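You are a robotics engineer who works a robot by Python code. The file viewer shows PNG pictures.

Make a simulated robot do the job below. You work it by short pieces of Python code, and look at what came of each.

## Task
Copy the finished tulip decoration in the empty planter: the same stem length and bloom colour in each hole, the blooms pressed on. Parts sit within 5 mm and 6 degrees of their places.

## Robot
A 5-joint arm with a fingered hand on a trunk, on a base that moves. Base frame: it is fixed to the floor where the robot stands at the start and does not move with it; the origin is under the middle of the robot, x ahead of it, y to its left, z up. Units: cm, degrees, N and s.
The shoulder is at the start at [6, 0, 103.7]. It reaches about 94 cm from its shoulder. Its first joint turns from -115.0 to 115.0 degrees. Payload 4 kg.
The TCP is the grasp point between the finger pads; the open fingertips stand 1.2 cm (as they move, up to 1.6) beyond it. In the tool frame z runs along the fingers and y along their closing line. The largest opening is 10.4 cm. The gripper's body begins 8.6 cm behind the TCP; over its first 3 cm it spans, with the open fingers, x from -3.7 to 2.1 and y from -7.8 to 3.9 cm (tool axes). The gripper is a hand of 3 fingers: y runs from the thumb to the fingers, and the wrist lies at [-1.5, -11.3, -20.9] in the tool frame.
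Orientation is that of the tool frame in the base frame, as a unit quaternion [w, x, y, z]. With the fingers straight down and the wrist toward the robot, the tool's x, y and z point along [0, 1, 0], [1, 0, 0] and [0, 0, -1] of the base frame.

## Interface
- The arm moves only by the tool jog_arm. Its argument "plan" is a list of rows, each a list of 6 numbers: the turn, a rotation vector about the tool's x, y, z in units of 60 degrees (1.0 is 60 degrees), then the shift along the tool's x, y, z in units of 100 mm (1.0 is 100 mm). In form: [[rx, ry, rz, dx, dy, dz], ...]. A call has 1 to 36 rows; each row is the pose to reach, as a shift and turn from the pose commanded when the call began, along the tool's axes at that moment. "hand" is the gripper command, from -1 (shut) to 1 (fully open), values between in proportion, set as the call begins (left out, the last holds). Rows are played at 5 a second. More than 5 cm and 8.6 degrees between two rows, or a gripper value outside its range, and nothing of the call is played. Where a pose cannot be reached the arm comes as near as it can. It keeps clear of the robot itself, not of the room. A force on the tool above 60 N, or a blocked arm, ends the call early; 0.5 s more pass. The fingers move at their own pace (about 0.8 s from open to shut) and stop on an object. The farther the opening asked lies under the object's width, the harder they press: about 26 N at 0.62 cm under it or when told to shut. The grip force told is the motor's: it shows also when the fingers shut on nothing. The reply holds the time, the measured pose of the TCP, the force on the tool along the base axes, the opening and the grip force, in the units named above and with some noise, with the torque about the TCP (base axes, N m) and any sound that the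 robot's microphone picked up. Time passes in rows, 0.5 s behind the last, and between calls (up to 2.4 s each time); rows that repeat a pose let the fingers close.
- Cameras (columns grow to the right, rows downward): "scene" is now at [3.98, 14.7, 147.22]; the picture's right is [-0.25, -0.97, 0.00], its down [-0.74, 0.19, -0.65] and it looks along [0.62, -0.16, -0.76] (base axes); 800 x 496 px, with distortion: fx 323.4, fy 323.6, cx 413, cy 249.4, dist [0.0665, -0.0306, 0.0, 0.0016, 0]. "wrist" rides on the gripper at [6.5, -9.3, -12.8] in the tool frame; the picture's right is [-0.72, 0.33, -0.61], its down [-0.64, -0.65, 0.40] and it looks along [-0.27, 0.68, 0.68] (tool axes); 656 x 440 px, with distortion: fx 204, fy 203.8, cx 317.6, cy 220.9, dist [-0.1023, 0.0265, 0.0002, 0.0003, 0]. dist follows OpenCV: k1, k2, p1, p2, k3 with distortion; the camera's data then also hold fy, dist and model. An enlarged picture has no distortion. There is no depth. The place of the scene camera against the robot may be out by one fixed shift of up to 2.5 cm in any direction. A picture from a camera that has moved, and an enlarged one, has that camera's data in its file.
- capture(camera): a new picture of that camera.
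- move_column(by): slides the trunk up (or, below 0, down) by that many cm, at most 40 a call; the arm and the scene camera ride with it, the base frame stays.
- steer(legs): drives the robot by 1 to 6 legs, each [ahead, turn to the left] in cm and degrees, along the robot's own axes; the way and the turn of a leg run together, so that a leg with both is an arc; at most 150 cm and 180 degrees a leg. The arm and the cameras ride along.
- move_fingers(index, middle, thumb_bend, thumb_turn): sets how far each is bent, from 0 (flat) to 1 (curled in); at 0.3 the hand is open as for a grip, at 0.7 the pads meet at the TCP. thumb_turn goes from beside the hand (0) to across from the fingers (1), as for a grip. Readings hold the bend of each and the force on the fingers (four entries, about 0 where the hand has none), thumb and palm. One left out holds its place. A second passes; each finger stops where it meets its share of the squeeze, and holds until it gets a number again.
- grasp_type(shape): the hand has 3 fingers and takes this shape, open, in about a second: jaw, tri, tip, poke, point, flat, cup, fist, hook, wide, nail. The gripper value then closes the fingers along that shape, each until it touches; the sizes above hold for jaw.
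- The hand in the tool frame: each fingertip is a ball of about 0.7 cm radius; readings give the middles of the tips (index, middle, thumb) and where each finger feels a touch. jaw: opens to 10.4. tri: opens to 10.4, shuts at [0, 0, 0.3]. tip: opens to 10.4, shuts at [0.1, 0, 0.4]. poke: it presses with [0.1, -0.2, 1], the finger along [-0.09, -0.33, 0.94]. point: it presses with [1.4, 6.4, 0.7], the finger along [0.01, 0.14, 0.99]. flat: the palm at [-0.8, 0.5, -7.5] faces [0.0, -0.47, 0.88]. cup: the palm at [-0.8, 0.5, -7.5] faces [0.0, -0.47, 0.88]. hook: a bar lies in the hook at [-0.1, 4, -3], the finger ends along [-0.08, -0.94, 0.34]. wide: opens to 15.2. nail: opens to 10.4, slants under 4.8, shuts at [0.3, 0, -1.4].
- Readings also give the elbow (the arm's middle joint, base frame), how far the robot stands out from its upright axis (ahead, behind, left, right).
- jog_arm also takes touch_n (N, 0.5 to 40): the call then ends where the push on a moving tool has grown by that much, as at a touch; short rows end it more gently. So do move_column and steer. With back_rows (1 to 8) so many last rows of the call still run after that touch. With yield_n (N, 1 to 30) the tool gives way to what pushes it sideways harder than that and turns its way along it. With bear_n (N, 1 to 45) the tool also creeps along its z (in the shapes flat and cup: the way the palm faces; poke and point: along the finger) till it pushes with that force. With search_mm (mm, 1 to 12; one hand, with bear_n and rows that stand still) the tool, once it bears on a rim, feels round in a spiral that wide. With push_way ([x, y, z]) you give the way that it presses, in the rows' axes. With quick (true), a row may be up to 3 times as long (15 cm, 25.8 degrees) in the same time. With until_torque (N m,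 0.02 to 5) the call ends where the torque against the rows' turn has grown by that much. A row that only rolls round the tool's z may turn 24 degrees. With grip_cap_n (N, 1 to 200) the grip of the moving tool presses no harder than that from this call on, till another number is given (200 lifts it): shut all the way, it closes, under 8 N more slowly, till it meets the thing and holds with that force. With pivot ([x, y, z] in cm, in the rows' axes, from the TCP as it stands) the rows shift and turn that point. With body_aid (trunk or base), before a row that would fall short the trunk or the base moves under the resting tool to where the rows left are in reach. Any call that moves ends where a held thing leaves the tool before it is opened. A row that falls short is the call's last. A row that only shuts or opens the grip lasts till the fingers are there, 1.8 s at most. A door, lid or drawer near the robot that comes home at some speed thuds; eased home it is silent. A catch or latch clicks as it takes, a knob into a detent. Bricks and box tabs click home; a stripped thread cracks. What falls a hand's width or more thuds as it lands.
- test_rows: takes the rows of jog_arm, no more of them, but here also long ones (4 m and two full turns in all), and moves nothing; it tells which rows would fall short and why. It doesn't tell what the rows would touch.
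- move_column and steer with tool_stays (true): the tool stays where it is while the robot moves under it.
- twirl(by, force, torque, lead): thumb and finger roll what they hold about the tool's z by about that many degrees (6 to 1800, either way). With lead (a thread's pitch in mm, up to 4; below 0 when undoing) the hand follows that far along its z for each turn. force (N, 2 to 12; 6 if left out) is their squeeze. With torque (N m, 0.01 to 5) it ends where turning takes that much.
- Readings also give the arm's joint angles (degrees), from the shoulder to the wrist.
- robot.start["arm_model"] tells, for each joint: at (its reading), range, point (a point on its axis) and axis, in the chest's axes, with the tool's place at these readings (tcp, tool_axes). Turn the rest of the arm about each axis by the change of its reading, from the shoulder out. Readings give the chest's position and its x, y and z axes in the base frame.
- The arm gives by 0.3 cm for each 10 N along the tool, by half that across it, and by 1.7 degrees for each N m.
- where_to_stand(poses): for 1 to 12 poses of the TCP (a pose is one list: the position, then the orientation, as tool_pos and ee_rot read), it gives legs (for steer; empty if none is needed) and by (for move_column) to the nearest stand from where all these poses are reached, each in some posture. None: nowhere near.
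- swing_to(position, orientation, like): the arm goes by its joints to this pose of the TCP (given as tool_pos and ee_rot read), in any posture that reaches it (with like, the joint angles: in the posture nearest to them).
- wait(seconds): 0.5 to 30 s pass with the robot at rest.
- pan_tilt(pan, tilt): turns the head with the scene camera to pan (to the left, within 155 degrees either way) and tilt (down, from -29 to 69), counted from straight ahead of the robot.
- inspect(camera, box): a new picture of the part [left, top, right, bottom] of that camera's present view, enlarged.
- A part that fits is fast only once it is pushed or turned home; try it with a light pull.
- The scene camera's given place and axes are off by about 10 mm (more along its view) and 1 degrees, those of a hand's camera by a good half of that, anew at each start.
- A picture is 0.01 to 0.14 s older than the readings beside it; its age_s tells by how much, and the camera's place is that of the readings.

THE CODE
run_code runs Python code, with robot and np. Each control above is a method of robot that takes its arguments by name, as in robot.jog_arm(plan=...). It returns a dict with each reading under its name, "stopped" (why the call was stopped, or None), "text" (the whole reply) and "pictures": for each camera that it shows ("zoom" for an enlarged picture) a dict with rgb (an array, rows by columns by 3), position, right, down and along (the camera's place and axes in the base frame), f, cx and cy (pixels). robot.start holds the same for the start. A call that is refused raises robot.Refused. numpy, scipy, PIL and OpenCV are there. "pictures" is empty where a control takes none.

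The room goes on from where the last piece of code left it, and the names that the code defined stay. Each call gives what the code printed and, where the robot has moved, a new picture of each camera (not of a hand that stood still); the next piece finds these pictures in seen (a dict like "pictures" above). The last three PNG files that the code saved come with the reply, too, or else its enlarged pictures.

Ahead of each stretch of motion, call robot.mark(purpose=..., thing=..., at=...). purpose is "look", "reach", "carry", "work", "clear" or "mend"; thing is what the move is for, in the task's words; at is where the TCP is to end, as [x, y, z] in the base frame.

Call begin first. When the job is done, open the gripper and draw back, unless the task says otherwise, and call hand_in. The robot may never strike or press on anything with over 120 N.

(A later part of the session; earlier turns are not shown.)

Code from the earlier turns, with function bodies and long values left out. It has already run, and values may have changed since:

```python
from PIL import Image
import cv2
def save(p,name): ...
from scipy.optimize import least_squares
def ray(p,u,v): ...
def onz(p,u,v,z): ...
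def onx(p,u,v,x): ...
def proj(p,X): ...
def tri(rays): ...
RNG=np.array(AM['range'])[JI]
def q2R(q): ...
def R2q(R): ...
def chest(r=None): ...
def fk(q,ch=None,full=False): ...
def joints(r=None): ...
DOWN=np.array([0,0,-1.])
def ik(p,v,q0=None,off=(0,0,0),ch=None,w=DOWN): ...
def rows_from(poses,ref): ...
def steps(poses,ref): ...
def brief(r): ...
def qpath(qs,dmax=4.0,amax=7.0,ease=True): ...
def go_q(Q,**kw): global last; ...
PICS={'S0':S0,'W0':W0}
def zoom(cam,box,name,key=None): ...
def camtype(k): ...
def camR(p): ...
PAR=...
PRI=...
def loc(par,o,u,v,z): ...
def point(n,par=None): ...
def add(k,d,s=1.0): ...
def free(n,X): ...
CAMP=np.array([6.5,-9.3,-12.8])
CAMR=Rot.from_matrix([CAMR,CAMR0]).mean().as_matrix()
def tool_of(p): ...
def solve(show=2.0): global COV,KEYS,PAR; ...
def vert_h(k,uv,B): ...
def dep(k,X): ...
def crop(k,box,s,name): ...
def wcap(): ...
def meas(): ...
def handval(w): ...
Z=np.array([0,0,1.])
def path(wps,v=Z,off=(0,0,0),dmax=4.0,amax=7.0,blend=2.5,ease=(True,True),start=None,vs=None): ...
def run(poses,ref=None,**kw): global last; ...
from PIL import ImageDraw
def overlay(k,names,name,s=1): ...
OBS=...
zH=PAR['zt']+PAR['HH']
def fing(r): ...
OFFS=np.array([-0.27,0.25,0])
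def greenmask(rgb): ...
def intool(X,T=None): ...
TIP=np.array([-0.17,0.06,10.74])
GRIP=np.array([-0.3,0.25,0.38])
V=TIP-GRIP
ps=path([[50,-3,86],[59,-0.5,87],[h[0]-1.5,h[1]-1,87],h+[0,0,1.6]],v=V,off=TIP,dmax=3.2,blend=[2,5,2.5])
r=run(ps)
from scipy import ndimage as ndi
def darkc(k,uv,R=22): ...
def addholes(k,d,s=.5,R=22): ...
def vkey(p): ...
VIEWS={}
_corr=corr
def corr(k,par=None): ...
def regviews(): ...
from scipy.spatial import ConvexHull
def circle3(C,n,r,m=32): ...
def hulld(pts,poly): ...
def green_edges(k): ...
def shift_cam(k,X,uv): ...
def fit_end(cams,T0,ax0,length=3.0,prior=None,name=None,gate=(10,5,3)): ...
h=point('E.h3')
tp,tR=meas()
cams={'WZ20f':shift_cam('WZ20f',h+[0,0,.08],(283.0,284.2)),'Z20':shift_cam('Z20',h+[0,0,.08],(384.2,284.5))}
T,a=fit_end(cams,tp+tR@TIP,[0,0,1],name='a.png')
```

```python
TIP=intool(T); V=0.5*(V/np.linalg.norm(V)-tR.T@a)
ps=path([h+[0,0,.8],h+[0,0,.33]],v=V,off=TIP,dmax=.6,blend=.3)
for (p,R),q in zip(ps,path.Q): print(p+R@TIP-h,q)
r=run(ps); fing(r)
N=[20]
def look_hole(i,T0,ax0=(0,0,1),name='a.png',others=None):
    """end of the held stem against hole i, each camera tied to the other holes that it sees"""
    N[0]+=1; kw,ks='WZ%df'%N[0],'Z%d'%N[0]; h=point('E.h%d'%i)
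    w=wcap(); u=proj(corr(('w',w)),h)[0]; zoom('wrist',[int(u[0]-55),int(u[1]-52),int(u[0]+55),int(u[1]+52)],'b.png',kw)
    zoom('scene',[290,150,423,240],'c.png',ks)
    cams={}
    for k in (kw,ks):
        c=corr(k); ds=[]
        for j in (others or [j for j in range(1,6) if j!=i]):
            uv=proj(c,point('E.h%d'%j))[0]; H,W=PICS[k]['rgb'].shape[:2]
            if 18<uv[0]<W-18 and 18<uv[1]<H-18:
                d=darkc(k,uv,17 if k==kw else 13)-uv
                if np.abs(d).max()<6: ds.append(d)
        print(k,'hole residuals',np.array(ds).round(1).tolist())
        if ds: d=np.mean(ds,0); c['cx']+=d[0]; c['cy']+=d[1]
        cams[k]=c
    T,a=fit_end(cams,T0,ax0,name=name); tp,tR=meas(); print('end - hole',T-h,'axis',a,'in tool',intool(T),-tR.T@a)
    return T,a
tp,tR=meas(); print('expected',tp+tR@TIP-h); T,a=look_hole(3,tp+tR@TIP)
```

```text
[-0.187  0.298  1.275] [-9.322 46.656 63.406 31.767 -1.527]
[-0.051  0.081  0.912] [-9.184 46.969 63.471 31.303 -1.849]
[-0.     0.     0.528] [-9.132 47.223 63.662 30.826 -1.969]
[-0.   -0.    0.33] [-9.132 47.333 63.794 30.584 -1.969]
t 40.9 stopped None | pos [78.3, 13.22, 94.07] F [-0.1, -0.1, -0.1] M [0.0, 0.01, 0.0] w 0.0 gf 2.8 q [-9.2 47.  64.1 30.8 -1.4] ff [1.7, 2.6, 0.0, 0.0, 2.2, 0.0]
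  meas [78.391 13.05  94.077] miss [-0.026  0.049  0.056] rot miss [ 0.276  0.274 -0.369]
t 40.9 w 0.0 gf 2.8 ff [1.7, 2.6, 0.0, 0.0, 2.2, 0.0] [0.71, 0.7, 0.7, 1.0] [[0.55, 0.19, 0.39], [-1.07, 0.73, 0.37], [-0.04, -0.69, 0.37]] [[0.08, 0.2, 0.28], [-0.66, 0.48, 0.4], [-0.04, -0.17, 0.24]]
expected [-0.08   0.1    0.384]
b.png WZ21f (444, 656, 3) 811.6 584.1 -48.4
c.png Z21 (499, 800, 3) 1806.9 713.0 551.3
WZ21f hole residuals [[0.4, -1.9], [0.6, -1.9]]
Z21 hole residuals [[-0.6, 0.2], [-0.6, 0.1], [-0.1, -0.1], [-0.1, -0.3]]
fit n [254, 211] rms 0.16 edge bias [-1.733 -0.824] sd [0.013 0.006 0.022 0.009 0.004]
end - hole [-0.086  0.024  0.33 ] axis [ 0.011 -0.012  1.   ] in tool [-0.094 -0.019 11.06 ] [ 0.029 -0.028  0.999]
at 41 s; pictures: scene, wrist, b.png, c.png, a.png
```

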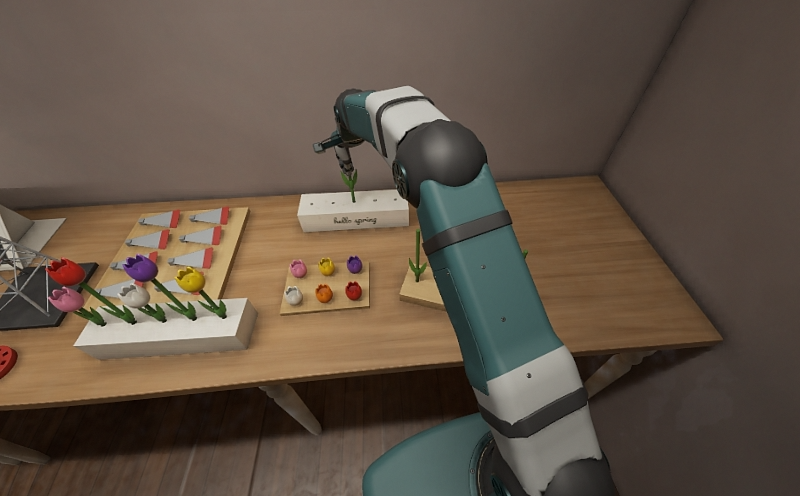

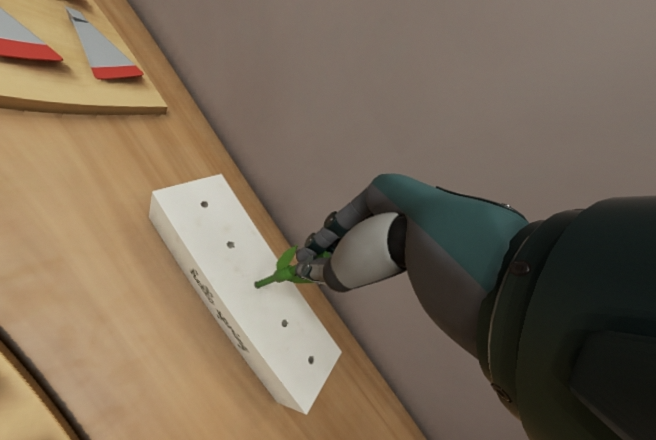

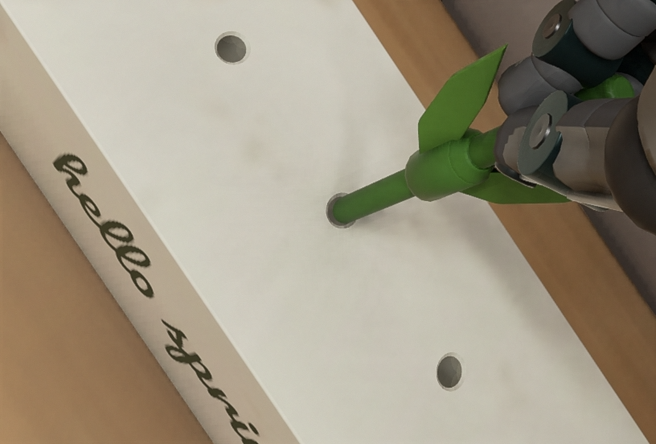

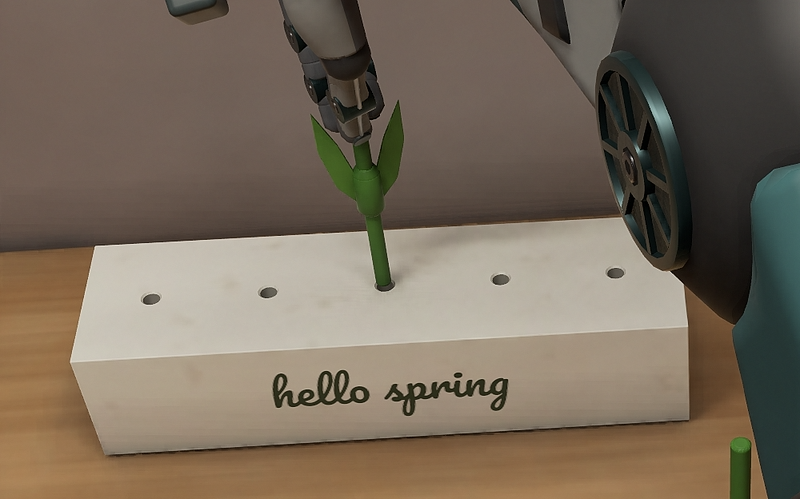

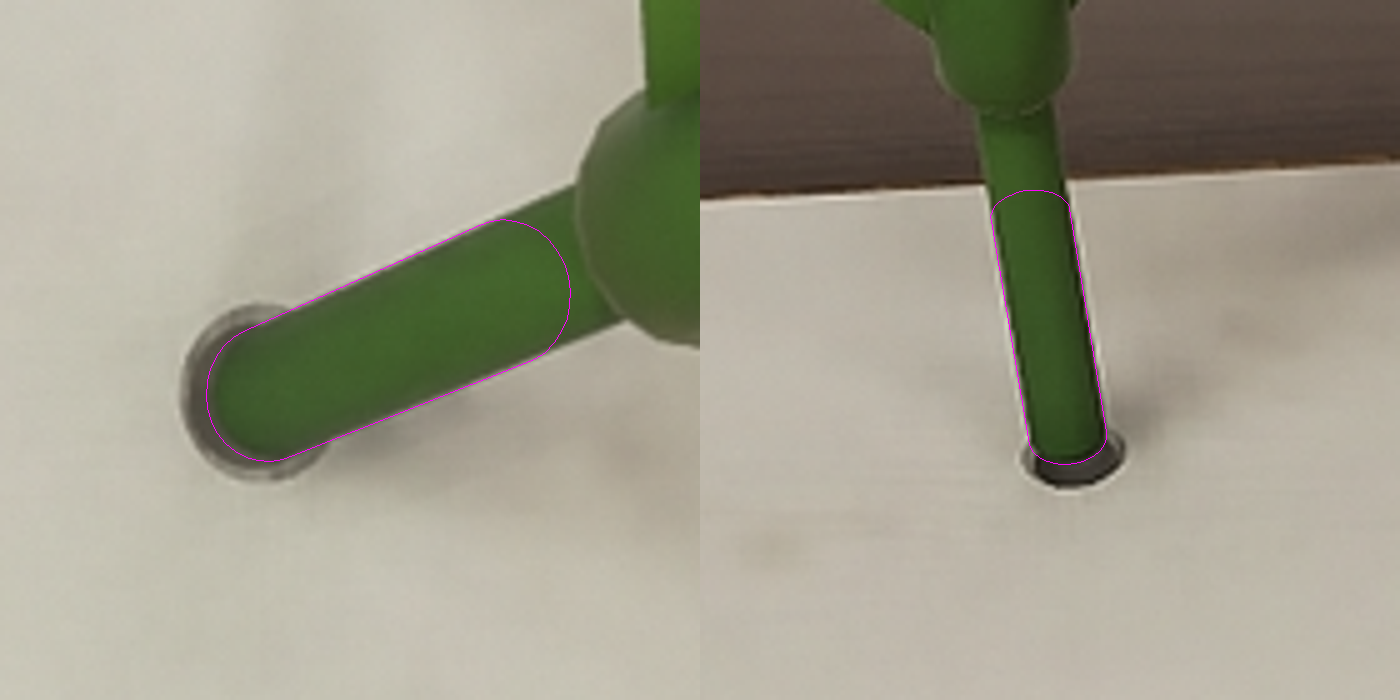

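```python
TIP=intool(T); tp,tR=meas(); print('grip-h',tp+tR@GRIP-h)
Vn=tR.T@DOWN
ps=path([h+[0,0,-.2],h+[0,0.02,-3.75]],v=Vn,off=TIP,dmax=.45,blend=.2)
r=run(ps,touch_n=2.5); fing(r); print(r['text'].split('\n')[:3])
tp,tR=meas(); print('tip-h',tp+tR@TIP-h)
zoom('wrist',[215,215,325,325],'a.png','WZ22f')
zoom('scene',[290,150,423,240],'b.png','Z22')
```

```text
grip-h [-0.01  -0.002 11.015]
t 43.7 stopped None | pos [78.46, 13.41, 89.9] F [-0.4, 0.1, -0.3] M [0.01, -0.01, 0.02] w 0.0 gf 2.7 q [-9.2 49.8 66.  26.1 -1.4] ff [1.8, 2.5, 0.1, 0.0, 2.1, 0.1]
  meas [78.552 13.136 89.969] miss [ 0.075  0.09  -0.029] rot miss [-0.01  -0.057  0.025]
t 43.7 w 0.0 gf 2.7 ff [1.8, 2.5, 0.1, 0.0, 2.1, 0.1] [0.71, 0.7, 0.7, 1.0] [[0.55, 0.19, 0.39], [-1.07, 0.73, 0.37], [-0.04, -0.69, 0.37]] [[0.07, 0.2, 0.29], [-0.67, 0.4, 0.41], [-0.12, -0.03, 0.33]]
['clock: 43.7', 'tool_pos: [78.46, 13.41, 89.9]', 'ee_rot: [0.012, 0.641, 0.767, 0.002]']
tip-h [ 0.086  0.108 -3.778]
a.png WZ22f (444, 656, 3) 782.7 520.4 23.2
b.png Z22 (499, 800, 3) 1806.9 713.0 551.3
at 44 s; pictures: scene, wrist, a.png, b.png
```

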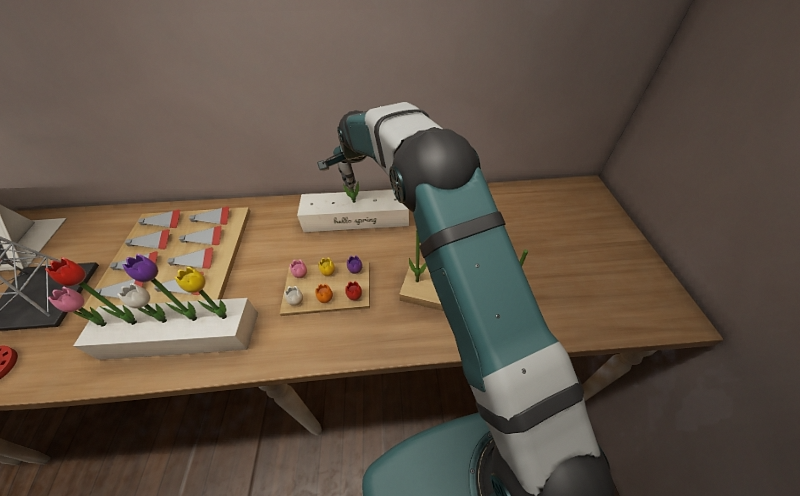

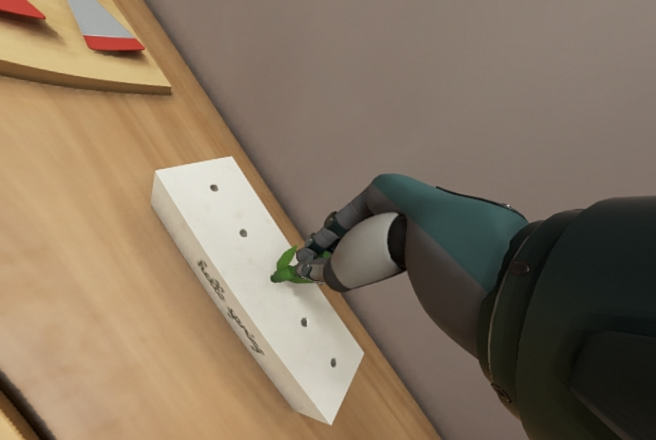

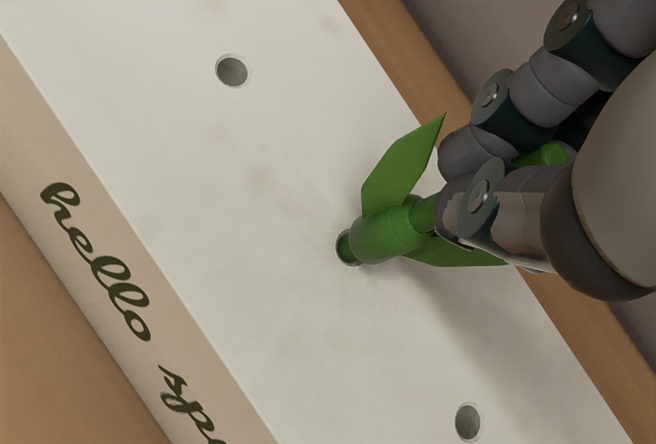

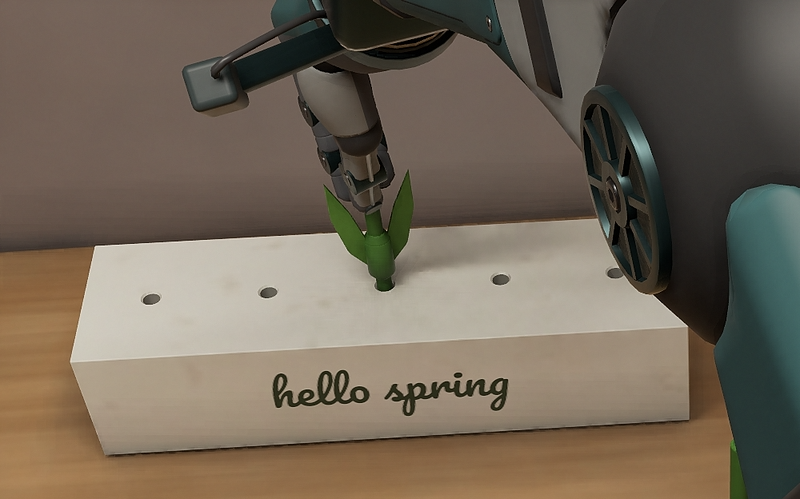

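```python
def leaves(k,a,b,B,c=None):
    c=c or corr(k); zs=np.arange(84,100,.02); e=[np.linalg.norm(((onz(c,*a,z)+onz(c,*b,z))/2-B)[:2]) for z in zs]; z=zs[np.argmin(e)]; d=onz(c,*a,z)-onz(c,*b,z)
    print('leaves z %.2f off %.2f span %.2f yaw %.1f'%(z,min(e),np.linalg.norm(d),np.degrees(np.arctan2(d[1],d[0]))-90))
leaves('Z22',(324,184),(409,170),h)
leaves('Zmodel2',(106,130),(234,123),point('M.h4')); leaves('Zmodel2',(288,120),(416,114),point('M.h5'))
X,e=tri([ray(corr('WZ22f'),444.5,112.5),ray(corr('Z22'),324,184)]); print(X,e,X-h,np.degrees(np.arctan2(*(X-h)[1::-1]))-90)
X=onz(corr('WZ22f'),444.5,112.5,89.6); print(X-h,np.degrees(np.arctan2(*(X-h)[1::-1]))-90)
```

```text
leaves z 89.72 off 0.09 span 4.19 yaw 0.2
leaves z 89.54 off 0.05 span 4.20 yaw -11.3
leaves z 89.54 off 0.04 span 4.25 yaw -11.8
[79.355 14.784 89.238] [0.025259826024951422, 0.025259826024940528] [0.647 1.987 6.547] -18.036523302813492
[0.367 2.047 6.909] -10.16381526770651
at 44 s; pictures: none, as the robot has not moved
```

```python
def yaw_of(R): return np.degrees(np.arctan2(R[1,1],R[0,1]))
def v_for_yaw(P,off,v0,dyaw):
    from scipy.optimize import brentq
    y0=yaw_of(fk(ik(P,v0,off=off)[0])[1])
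    f=lambda d:yaw_of(fk(ik(P,v0+[d,0,0],off=off)[0])[1])-y0-dyaw
    return v0+[brentq(f,-.4,.4),0,0]
tp,tR=meas(); G=tp+tR@GRIP; Vn=tR.T@DOWN; Gt=G+[-.05,-.08,0]
V2=v_for_yaw(Gt,GRIP,Vn,-10); print(Vn,V2)
robot.mark(purpose='work',thing='short stem (line up the leaves, push home)',at=[78.5,13.1,89.4])
ps=path([Gt,Gt+[0,0,-.7]],vs=[V2,V2],off=GRIP,dmax=.25,amax=4,blend=.05,ease=(False,False))
for (p,R),q in zip(ps,path.Q): print(p+R@GRIP-h,q,yaw_of(R))
r=run(ps,touch_n=2.5); fing(r); print([l for l in r['text'].split('\n') if 'sound' in l or 'click' in l])
zoom('wrist',[215,215,325,325],'a.png','WZ23f')
zoom('scene',[290,150,423,240],'b.png','Z23')
```

```text
[ 0.016 -0.019  1.   ] [-0.113 -0.019  1.   ]
[0.138 0.061 6.907] [-9.005 50.135 65.535 26.2    2.006] 7.408440301019837
[0.123 0.037 6.907] [-8.825 49.929 66.049 25.78   5.503] 4.43740074341524
[0.108 0.014 6.907] [-8.65  49.655 66.74  25.147  8.985] 1.4891542625743586
[0.102 0.004 6.662] [-8.582 49.707 67.153 24.568 10.36 ] 0.32839364442099733
[0.102 0.004 6.435] [-8.582 49.874 67.236 24.318 10.36 ] 0.3283713290634399
[0.102 0.004 6.207] [-8.582 50.043 67.315 24.07  10.36 ] 0.3283490137038067
t 45.5 stopped stopped in row 6: the force on the tool changed by as much as was asked; the commanded pose now lies on the row's line, as far along as the tool got | pos [78.25, 13.05, 89.73] F [0.8, -0.9, -0.9] M [-0.02, 0.03, -0.02] w 0.0 gf 2.7 q [-8.6 49.  68.2 24.3 10.3] ff [3.2, 3.7, 0.0, 0.0, 2.2, 0.0]
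  meas [78.286 12.943 89.769] miss [-0.264 -0.113  0.465] rot miss [-0.15   0.164  0.087]
t 45.5 w 0.0 gf 2.7 ff [3.2, 3.7, 0.0, 0.0, 2.2, 0.0] [0.71, 0.7, 0.7, 1.0] [[0.55, 0.19, 0.39], [-1.08, 0.55, 0.36], [-0.04, -0.69, 0.37]] [[0.11, 0.17, 0.21], [-0.68, 0.41, 0.51], [-0.06, -0.11, 0.34]]
[]
a.png WZ23f (444, 656, 3) 782.7 520.4 23.2
b.png Z23 (499, 800, 3) 1806.9 713.0 551.3
at 46 s; pictures: scene, wrist, a.png, b.png
```

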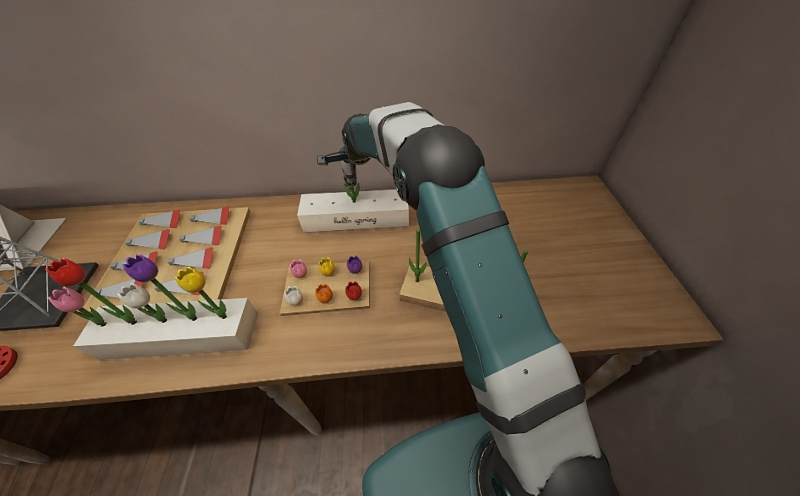

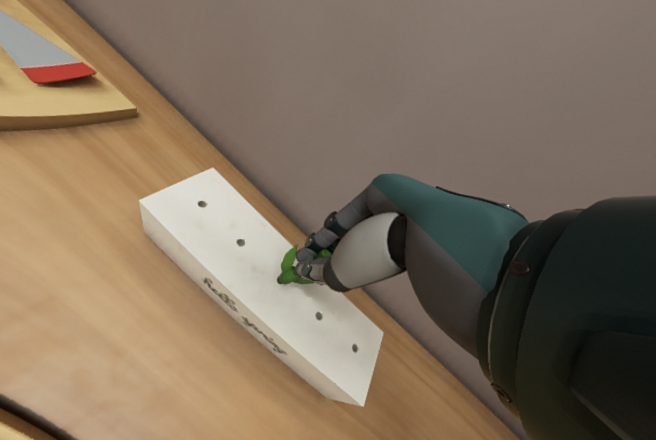

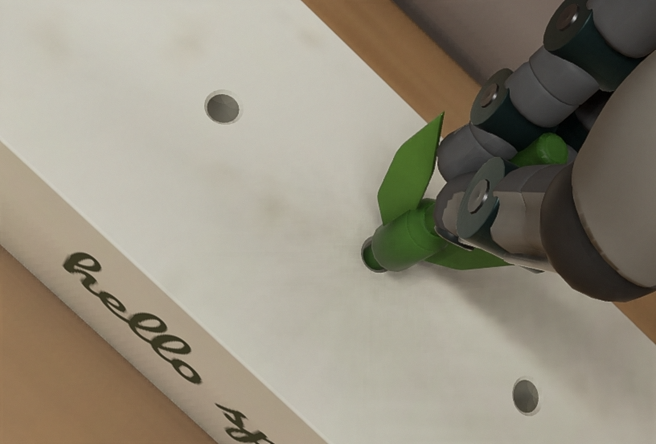

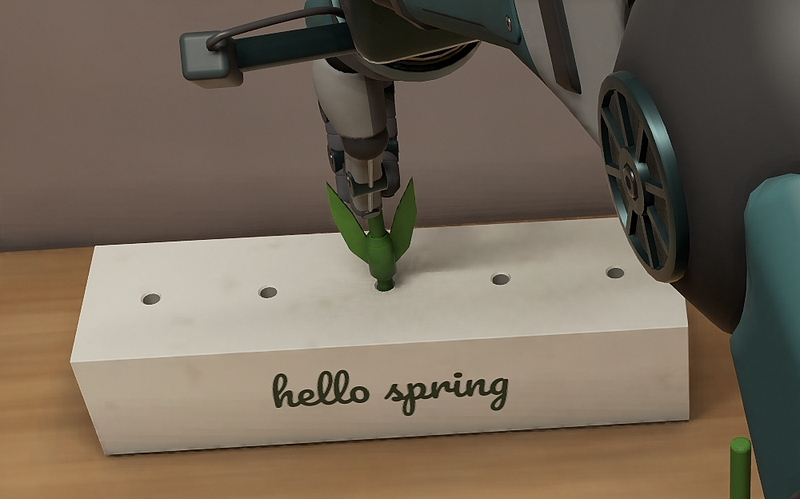

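```python
leaves('Z23',(327,181),(413,177),h)
def wcam_at(p,R):
    w=dict(PICS['W1']); w.pop('_R',None); w['position']=p+R@CAMP; M=R@CAMR; w['right'],w['down'],w['along']=M.T; return corr(('w',w))
Bc=loc(PAR,'M',PAR['Wd']/2,0,3.4); nrm=np.array([np.cos(np.radians(PAR['Ma'])),np.sin(np.radians(PAR['Ma'])),0])
ends=np.array([loc(PAR,'M',PAR['Wd']/2,s,3.4) for s in (-7,0,7)])
for P_ in [(72,12,99),(68,11,100),(64,9,100),(60,8,101)]:
  for tilt in [15,25,35,45]:
    v=[0,np.sin(np.radians(tilt)),np.cos(np.radians(tilt))]
    q,e=ik(np.array(P_,float),v); p,R=fk(q); c=wcam_at(p,R); d=c['position']-Bc
    ang=np.degrees(np.arccos(-d@c['along']/np.linalg.norm(d)))
    print(P_,tilt,q.round(),round(e,2),'cam',c['position'].round(),'graze %.0f'%np.degrees(np.arcsin(d@nrm/np.linalg.norm(d))),'off-axis %.0f'%ang,proj(c,ends).round().tolist())
```

```text
leaves z 89.54 off 0.23 span 4.21 yaw -10.8
(72, 12, 99) 15 [-9. 44. 58. 56. -0.] 0.0 cam [ 66.  17. 114.] graze 19 off-axis 72 [[-498.0, 59.0], [-1012.0, -190.0], [-2034.0, -731.0]]
(72, 12, 99) 25 [-9. 56. 35. 77. -0.] 0.0 cam [ 68.  18. 115.] graze 22 off-axis 69 [[-171.0, 97.0], [-407.0, -44.0], [-909.0, -346.0]]
(72, 12, 99) 35 [-11.  51.  45.  86. 172.] 0.15 cam [ 74.   6. 115.] graze 26 off-axis 40 [[419.0, 322.0], [424.0, 345.0], [428.0, 365.0]]
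(72, 12, 99) 45 [ -7.  68.  12. 102.  60.] 3.92 cam [ 77.  15. 115.] graze 30 off-axis 63 [[64.0, 392.0], [-40.0, 428.0], [-266.0, 518.0]]
(68, 11, 100) 15 [-9. 35. 71. 52. -0.] 0.0 cam [ 62.  17. 115.] graze 15 off-axis 69 [[-199.0, 82.0], [-436.0, -63.0], [-899.0, -349.0]]
(68, 11, 100) 25 [-9. 43. 56. 69. -0.] 0.0 cam [ 64.  17. 116.] graze 17 off-axis 67 [[-62.0, 93.0], [-199.0, -9.0], [-481.0, -209.0]]
(68, 11, 100) 35 [-11.  40.  62.  80. 172.] 0.15 cam [ 70.   5. 116.] graze 22 off-axis 40 [[406.0, 333.0], [412.0, 355.0], [417.0, 375.0]]
(68, 11, 100) 45 [ -8.  68.  12. 106.  14.] 1.96 cam [ 70.  17. 116.] graze 23 off-axis 65 [[-4.0, 139.0], [-137.0, 68.0], [-472.0, -97.0]]
(64, 9, 100) 15 [-7. 27. 84. 47. -0.] 0.0 cam [ 58.  15. 115.] graze 11 off-axis 68 [[-128.0, 65.0], [-320.0, -65.0], [-700.0, -323.0]]
(64, 9, 100) 25 [-7. 34. 71. 62. -0.] 0.0 cam [ 60.  15. 116.] graze 13 off-axis 66 [[-35.0, 71.0], [-161.0, -31.0], [-424.0, -233.0]]
(64, 9, 100) 35 [-7. 43. 57. 78. -0.] 0.0 cam [ 63.  15. 116.] graze 16 off-axis 65 [[18.0, 65.0], [-78.0, -24.0], [-288.0, -206.0]]
(64, 9, 100) 45 [-7. 55. 36. 96.  0.] 0.0 cam [ 66.  16. 116.] graze 19 off-axis 64 [[49.0, 55.0], [-35.0, -32.0], [-233.0, -218.0]]
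(60, 8, 101) 15 [-7. 20. 93. 45. -0.] 0.0 cam [ 54.  14. 116.] graze 7 off-axis 66 [[-34.0, 71.0], [-147.0, -20.0], [-361.0, -186.0]]
(60, 8, 101) 25 [-7. 26. 82. 59. -0.] 0.0 cam [ 56.  14. 117.] graze 9 off-axis 64 [[17.0, 66.0], [-68.0, -15.0], [-239.0, -164.0]]
(60, 8, 101) 35 [-7. 34. 70. 74. -0.] 0.0 cam [ 59.  14. 117.] graze 12 off-axis 64 [[52.0, 54.0], [-22.0, -25.0], [-178.0, -176.0]]
(60, 8, 101) 45 [-7. 43. 57. 88.  0.] 0.0 cam [ 62.  15. 117.] graze 15 off-axis 63 [[73.0, 39.0], [-0.0, -44.0], [-166.0, -219.0]]
at 46 s; pictures: none, as the robot has not moved
```

```python
qa,_=ik(point('E.h2')+[0,0,20],Z); qb,_=ik(np.array([44.5,-7.6,99.]),Z); print(qa,qb)
rng=np.random.default_rng(0); best=[]
Wt=np.array([1.3,1,.7,.5,.3])
def looks(q):
    p,R=fk(q); c=wcam_at(p,R); d=c['position']-Bc; ang=np.degrees(np.arccos(-d@c['along']/np.linalg.norm(d))); gr=np.degrees(np.arcsin(d@nrm/np.linalg.norm(d)))
    return p,ang,gr,proj(c,ends),c
for it in range(40000):
    t=rng.uniform(0,.6); q=qa+(qb-qa)*t+rng.normal(size=5)*[8,8,12,20,45]
    if (q<RNG[:,0]).any() or (q>RNG[:,1]).any(): continue
    p,ang,gr,uv,c=looks(q)
    if p[2]<103 or ang>57 or gr<13: continue
    if not ((uv[:,0]>15)&(uv[:,0]<290)&(uv[:,1]>15)&(uv[:,1]<425)).all(): continue
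    best.append((np.linalg.norm((q-qa)*Wt)+np.linalg.norm((q-qb)*Wt)-np.linalg.norm((qa-qb)*Wt),q,p,ang,gr,uv[1]))
best.sort(key=lambda x:x[0])
for b in best[:8]: print(round(b[0],1),b[1].round(),b[2].round(),round(b[3]),round(b[4]),b[5].round())
```

```text
[-13.124  52.737  39.584  50.675  -0.012] [ 13.242 -11.209 137.238  16.966  -0.008]
9.8 [-16.  34.  57.  60.  37.] [ 70.  22. 111.] 56 15 [ 64. 324.]
10.6 [-18.  41.  49.  68.  15.] [ 68.  22. 108.] 56 14 [ 50. 209.]
11.1 [-19.  38.  52.  56.  34.] [ 71.  26. 110.] 57 15 [ 62. 338.]
11.2 [-9. 20. 72. 56. 61.] [ 67.  13. 117.] 56 13 [123. 413.]
11.4 [-17.  29.  74.  46.  53.] [ 68.  23. 106.] 56 15 [ 96. 371.]
11.5 [-12.  21.  86.  52.  63.] [ 63.  16. 106.] 56 14 [ 82. 366.]
12.1 [-13.  30.  62.  66.  52.] [ 67.  18. 111.] 54 16 [ 92. 341.]
12.4 [-10.  23.  75.  57.  69.] [ 67.  14. 111.] 55 16 [131. 406.]
at 46 s; pictures: none, as the robot has not moved
```

```python
robot.mark(purpose='clear',thing='short stem',at=[78.3,13.0,94.5])
tp,tR=meas(); Vn=tR.T@DOWN
ps=path([tp+[0,0,4.6]],v=Vn,dmax=2.0,ease=(True,False)); ps=[(tp,tR)]*2+ps
# one flowing move: up off the stem, back over the tray, down onto the long stem
s1=np.array([49.98,1.68,96.8])
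ps=path([tp+tR@OFFS+[0,0,5.5],[58,4.5,101.5],[s1[0],s1[1],101.0],[s1[0],s1[1],97.5]],vs=[Vn,Z,Z,Z],off=OFFS,dmax=3.6,blend=[1.5,4,2.0])
ps=[(tp,tR)]*2+ps
for (p,R) in ps: print(p+R@OFFS)
robot.mark(purpose='reach',thing='long stem',at=[50.0,1.7,93.0])
r=run(ps,hand=handval(2.2)); fing(r)
zoom('wrist',[215,195,365,325],'a.png','WZ24f')
zoom('scene',[290,150,423,240],'b.png','Z24')
zoom('scene',[395,212,528,320],'c.png','Z24s')
```

```text
[78.539 12.676 89.744]
[78.539 12.676 89.744]
[78.539 12.676 91.146]
[78.536 12.675 93.776]
[76.33  11.797 95.916]
[73.198 10.55  96.87 ]
[70.066  9.303 97.825]
[66.933  8.056 98.779]
[63.8    6.809 99.733]
[ 60.659   5.562 100.661]
[ 57.426   4.33  101.215]
[ 54.126   3.138 101.258]
[ 50.839   1.982 100.866]
[49.98   1.68  98.727]
[49.98  1.68 97.5 ]
t 49.8 stopped None | pos [49.65, 2.07, 97.38] F [-0.2, -0.5, -0.2] M [0.03, 0.0, -0.02] w 2.31 gf 0.1 q [ -0.8  -2.3 131.4  13.5   0.1] ff [0.0, 0.0, 0.0, 0.1, 0.0, 0.0]
  meas [49.753  2.004 97.49 ] miss [ 0.026  0.056 -0.01 ] rot miss [ 0.059 -0.344  0.004]
t 49.8 w 2.31 gf 0.1 ff [0.0, 0.0, 0.0, 0.1, 0.0, 0.0] [0.61, 0.62, 0.61, 1.0] [[0.59, 1.8, 0.37], [-1.07, 1.76, 0.23], [0.08, -1.91, 0.27]] None
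a.png WZ24f (444, 656, 3) 664.3 424.0 86.8
b.png Z24 (499, 800, 3) 1806.9 713.0 551.3
c.png Z24s (499, 800, 3) 1500.1 177.7 172.9
at 50 s; pictures: scene, wrist, a.png, b.png, c.png
```

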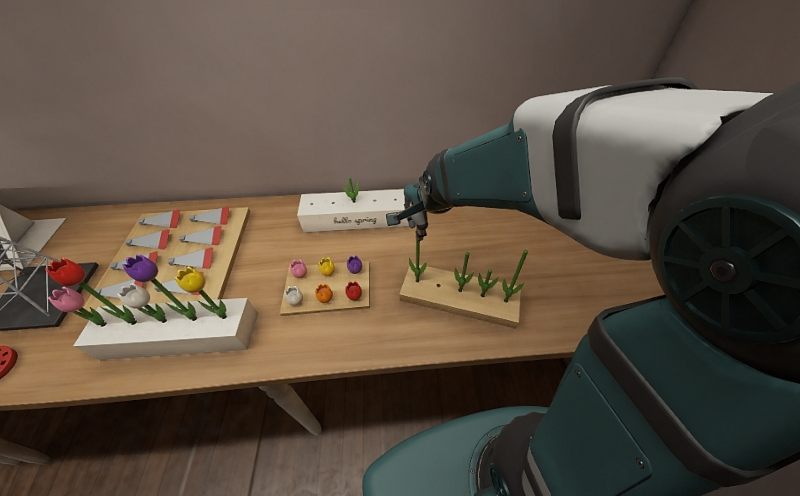

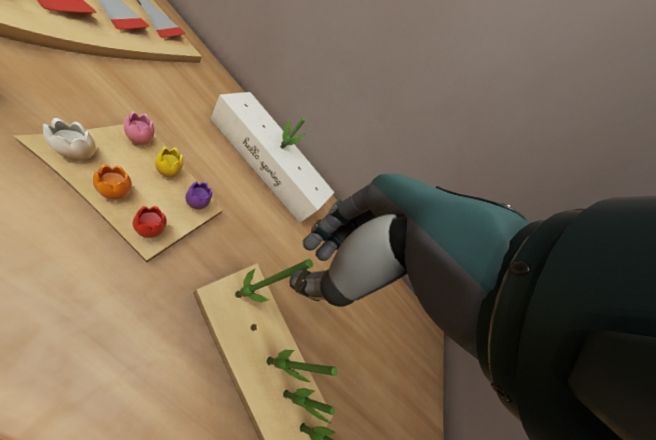

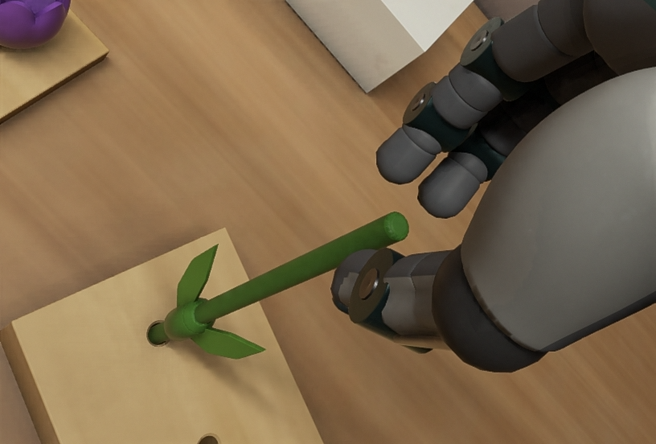

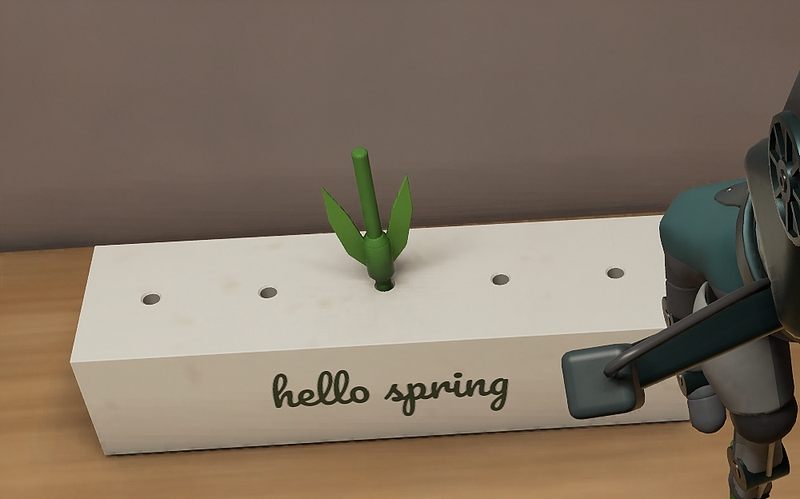

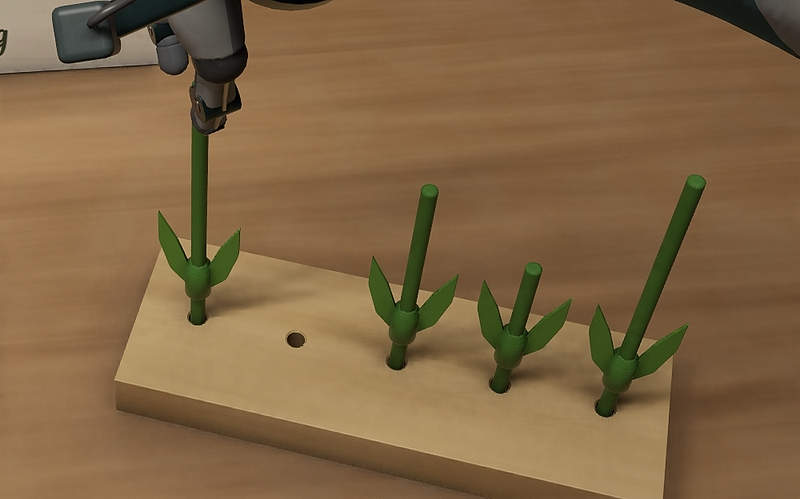

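```python
leaves('Z24',(322,187),(408,175),point('E.h3'))
c=corr('WZ24f'); top=onz(c,395,225.5,96.8); hole=onz(c,159,333,zH); print(top,hole,intool(top))
OFFS=np.array([-0.3,0.25,0])
g=0.75*top+0.25*hole
ps=path([[g[0],g[1],93.0]],off=OFFS,dmax=2.0)
r=run(ps,hand=handval(1.2)); fing(r)
r=robot.jog_arm(plan=[[0,0,0,0,0,0]]*4,hand=-1,grip_cap_n=2.5); last=r; fing(r)
r=robot.wait(seconds=0.5); last=r; fing(r)
zoom('wrist',[215,195,365,325],'a.png','WZ25f')
```

```text
leaves z 89.50 off 0.01 span 4.22 yaw -2.2
[49.957  1.749 96.8  ] [49.902  1.736 78.736] [-0.258  0.197  0.691]
t 51.2 stopped None | pos [49.77, 2.19, 92.86] F [-0.1, 0.4, -1.0] M [0.05, 0.02, -0.04] w 1.44 gf 0.1 q [ -0.8   3.3 133.9   5.9   0.2] ff [0.0, 0.0, 0.0, 0.0, 0.1, 0.1]
  meas [49.732  2.032 92.995] miss [ 0.043 -0.01  -0.005] rot miss [ 0.035  0.192 -0.221]
t 51.2 w 1.44 gf 0.1 ff [0.0, 0.0, 0.0, 0.0, 0.1, 0.1] [0.66, 0.65, 0.65, 1.0] [[0.64, 1.29, 0.29], [-1.13, 1.4, 0.38], [-0.04, -1.42, 0.36]] None
t 53.0 w 0.07 gf 1.6 ff [1.4, 1.5, 0.1, 0.0, 2.2, 0.1] [0.7, 0.7, 0.71, 1.0] [[0.62, 0.8, 0.42], [-1.03, 0.5, 0.42], [0.03, -0.79, 0.23]] [[0.14, 0.44, 0.38], [-0.71, 0.26, 0.41], [-0.09, -0.14, 0.37]]
t 53.5 w 0.07 gf 2.8 ff [1.4, 1.5, 0.0, 0.1, 2.1, 0.0] [0.7, 0.7, 0.71, 1.0] [[0.62, 0.8, 0.42], [-1.03, 0.5, 0.42], [0.03, -0.79, 0.23]] [[0.2, 0.44, 0.38], [-0.62, 0.32, 0.39], [-0.05, -0.04, 0.31]]
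a.png WZ25f (444, 656, 3) 664.3 424.0 86.8
at 54 s; pictures: scene, wrist, a.png
```

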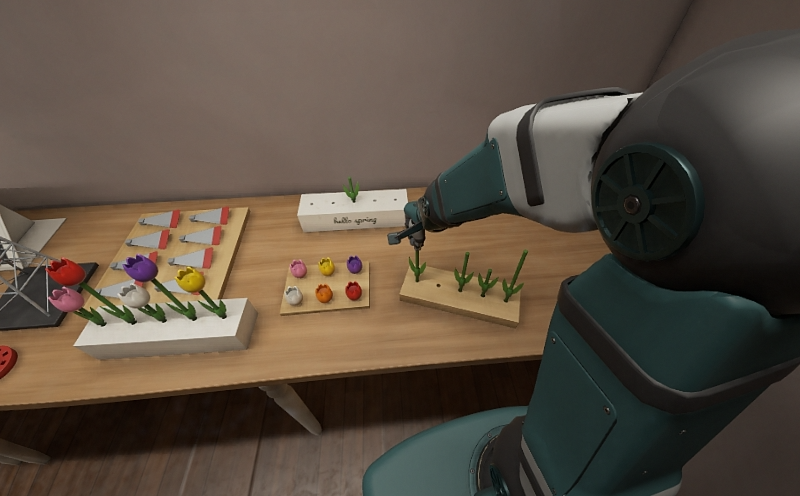

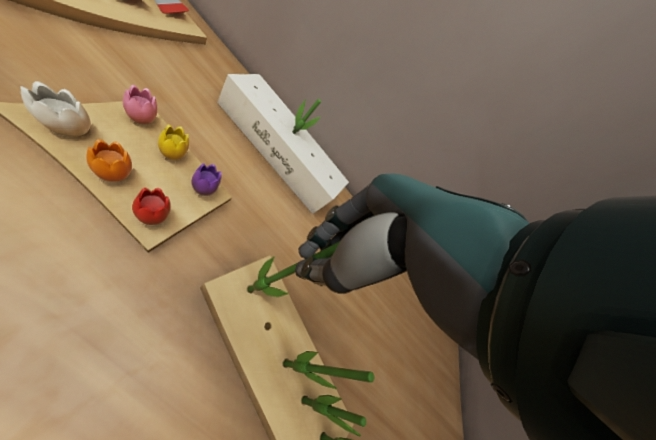

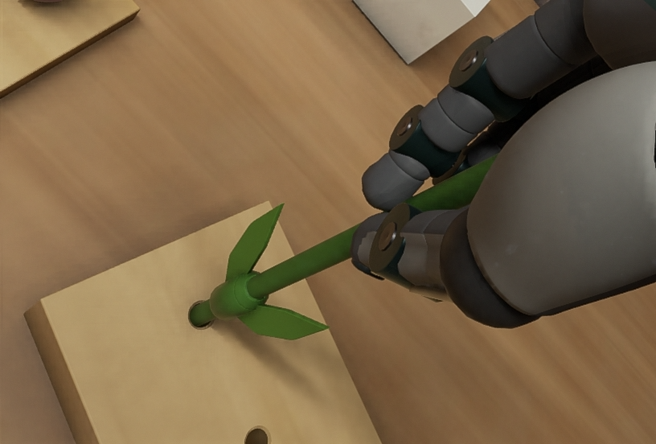

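```python
c=corr('WZ25f'); hole=onz(c,202.5,314,zH); leaves('WZ25f',(283,204),(328,327),hole)
GRIP=np.array([-0.24,0.2,0.38]); V=intool(hole)-GRIP; V/=V[2]; tp,tR=meas(); TIP=GRIP+V*(tp[2]-76.6-0.38); print(V,TIP)
t0=tp+tR@TIP; h=point('E.h2')
robot.mark(purpose='carry',thing='long stem',at=[79.6,19.0,95.3])
ps=path([t0+[0,0,5.0],[55,3.5,86],[h[0]-3,h[1]-1.8,87],h+[0,0,1.5]],v=V,off=TIP,dmax=3.2,blend=[2,4,2.5])
for (p,R),q in zip(ps,path.Q): print(p+R@TIP,q)
r=run(ps); fing(r)
tp,tR=meas(); print('expected',tp+tR@TIP-h); T,a=look_hole(2,tp+tR@TIP,others=[1,4,5])
```

```text
leaves z 87.32 off 0.15 span 4.13 yaw -35.9
[-0.013  0.002  1.   ] [-0.449  0.23  16.424]
[49.918  1.58  77.847] [ -0.659   1.716 133.094   8.322   0.336]
[49.955  1.594 80.187] [ -0.511  -0.958 131.471  12.603   0.889]
[51.367  2.128 82.854] [ -1.067  -1.346 126.859  17.591   1.234]
[53.704  3.06  84.705] [ -2.131   0.916 120.977  21.21    1.234]
[56.302  4.366 85.84 ] [ -3.499   4.36  114.966  23.778   1.234]
[58.978  5.95  86.183] [ -5.021   8.577 109.188  25.338   1.234]
[61.643  7.591 86.305] [ -6.449  12.98  103.251  26.873   1.234]
[64.307  9.232 86.427] [-7.739 17.474 96.877 28.752  1.234]
[66.971 10.872 86.55 ] [-8.909 22.121 89.978 31.005  1.234]
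[69.634 12.512 86.672] [-9.974 27.002 82.416 33.686  1.234]
[72.296 14.152 86.794] [-10.948  32.248  73.961  36.895   1.234]
[74.959 15.791 86.898] [-11.84   38.088  64.215  40.802   1.234]
[77.527 17.359 86.164] [-12.623  44.792  53.932  44.38    1.234]
[79.041 18.27  84.876] [-13.047  49.456  47.751  45.897   1.234]
[79.773 18.709 84.191] [-13.244  51.951  44.355  46.798   1.234]
t 57.1 stopped None | pos [79.48, 19.12, 100.48] F [-0.1, 0.2, 0.8] M [0.01, 0.04, 0.05] w 0.09 gf 2.5 q [-13.5  51.5  45.2  46.5   1.3] ff [1.4, 1.7, 0.1, 0.1, 1.9, 0.0]
  meas [ 79.322  19.074 100.483] miss [-0.206  0.178 -0.137] rot miss [-0.115  0.187  0.208]
t 57.1 w 0.09 gf 2.5 ff [1.4, 1.7, 0.1, 0.1, 1.9, 0.0] [0.7, 0.7, 0.71, 1.0] [[0.62, 0.8, 0.42], [-1.03, 0.5, 0.42], [0.03, -0.66, 0.27]] [[0.09, 0.46, 0.43], [-0.59, 0.41, 0.37], [-0.19, -0.1, 0.28]]
expected [-0.259  0.146  1.363]
b.png WZ22f (444, 656, 3) 799.2 635.2 -74.9
c.png Z22 (499, 800, 3) 1806.9 713.0 551.3
WZ22f hole residuals [[-1.7, 2.3]]
Z22 hole residuals [[-0.5, 0.2], [4.3, -2.6], [2.2, 2.8]]
fit n [129, 209] rms 0.6 edge bias [-2.245 -0.813] sd [0.021 0.007 0.021 0.012 0.004]
end - hole [-0.872  0.375  1.584] axis [ 0.008 -0.     1.   ] in tool [-0.091 -0.32  16.21 ] [-0.01  -0.002  1.   ]
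at 57 s; pictures: scene, wrist, b.png, c.png, a.png
```

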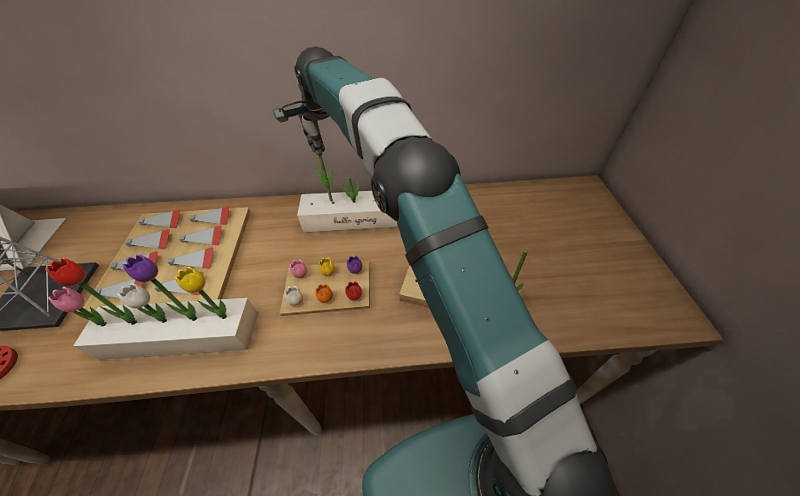

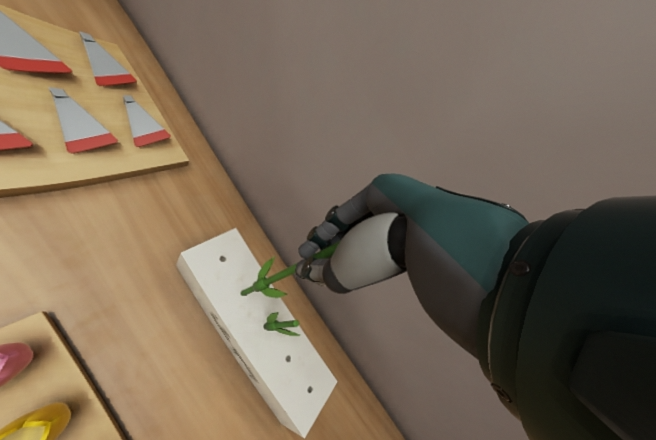

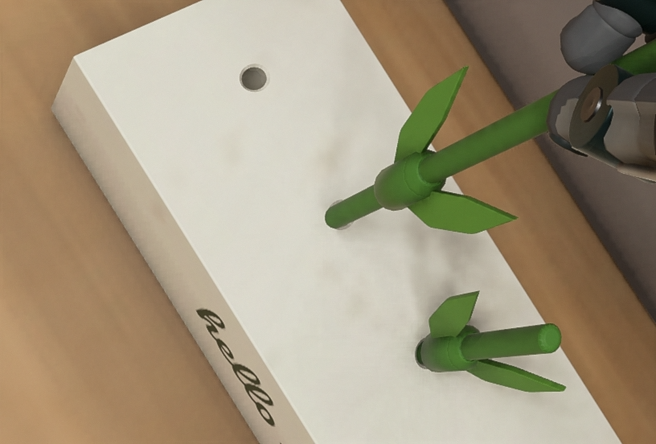

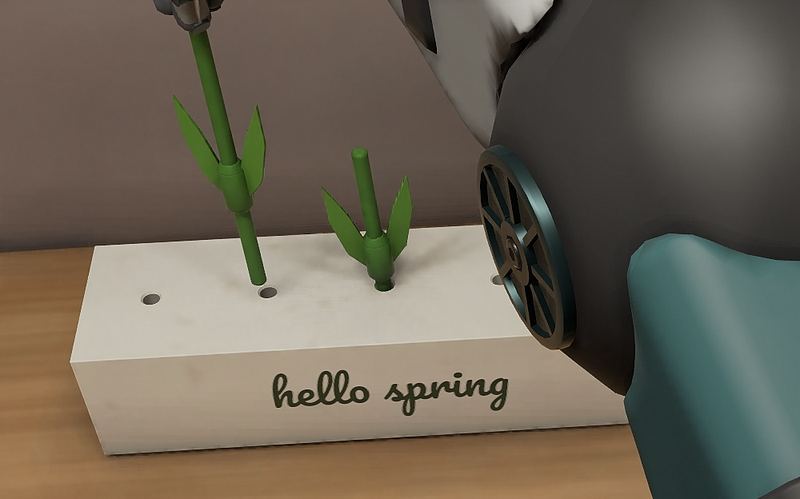

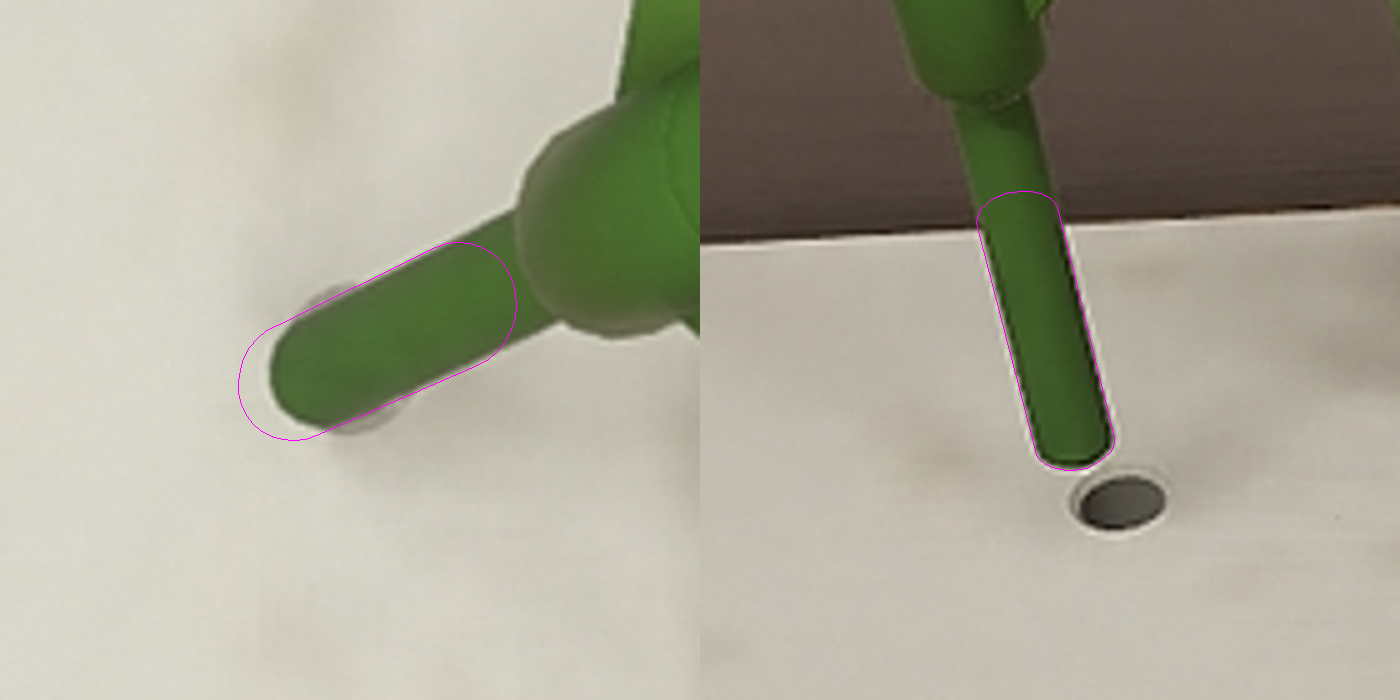

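```python
N[0]=100
def look_hole(i,T0,ax0=(0,0,1),name='a.png',others=None):
    N[0]+=1; kw,ks='WZ%df'%N[0],'Z%d'%N[0]; h=point('E.h%d'%i)
    w=wcap(); u=proj(corr(('w',w)),h)[0]; zoom('wrist',[int(u[0]-60),int(u[1]-58),int(u[0]+60),int(u[1]+58)],'b.png',kw)
    zoom('scene',[290,150,423,240],'c.png',ks)
    cams={}
    for k in (kw,ks):
        c=corr(k); ds=[]
        for j in (others or [j for j in range(1,6) if j!=i]):
            uv=proj(c,point('E.h%d'%j))[0]; H,W=PICS[k]['rgb'].shape[:2]
            if 18<uv[0]<W-18 and 18<uv[1]<H-18:
                try: d=darkc(k,uv,17 if k==kw else 13)-uv
                except Exception: continue
                if np.abs(d).max()<(5 if k==kw else 1.3): ds.append(d)
        print(k,'hole residuals',np.array(ds).round(1).tolist())
        if ds: d=np.mean(ds,0); c['cx']+=d[0]; c['cy']+=d[1]
        cams[k]=c
    tp,tR=meas(); G=tp+tR@GRIP
    prior=lambda T,a:((T+a*(G[2]-T[2])/a[2]-G)[:2])/.15
    T,a=fit_end(cams,T0,ax0,name=name,prior=prior,gate=(20,12,8,5,4)); print('end - hole',T-h,'axis',a,'in tool',intool(T),-tR.T@a)
    look_hole.keys=(kw,ks)
    return T,a
T,a=look_hole(2,tp+tR@TIP+[-.3,.2,0],others=[1,4,5])
```

```text
b.png WZ101f (444, 656, 3) 716.1 605.2 -46.2
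c.png Z101 (499, 800, 3) 1806.9 713.0 551.3
WZ101f hole residuals [[-1.6, 2.1]]
Z101 hole residuals [[-0.5, 0.2]]
fit n [169, 217] rms 0.17 edge bias [-1.669 -0.767] sd [0.011 0.005 0.02  0.007 0.003]
end - hole [-0.638  0.271  1.363] axis [ 0.029 -0.001  1.   ] in tool [-0.245 -0.113 16.428] [-0.004 -0.023  1.   ]
at 57 s; pictures: b.png, c.png, a.png
```

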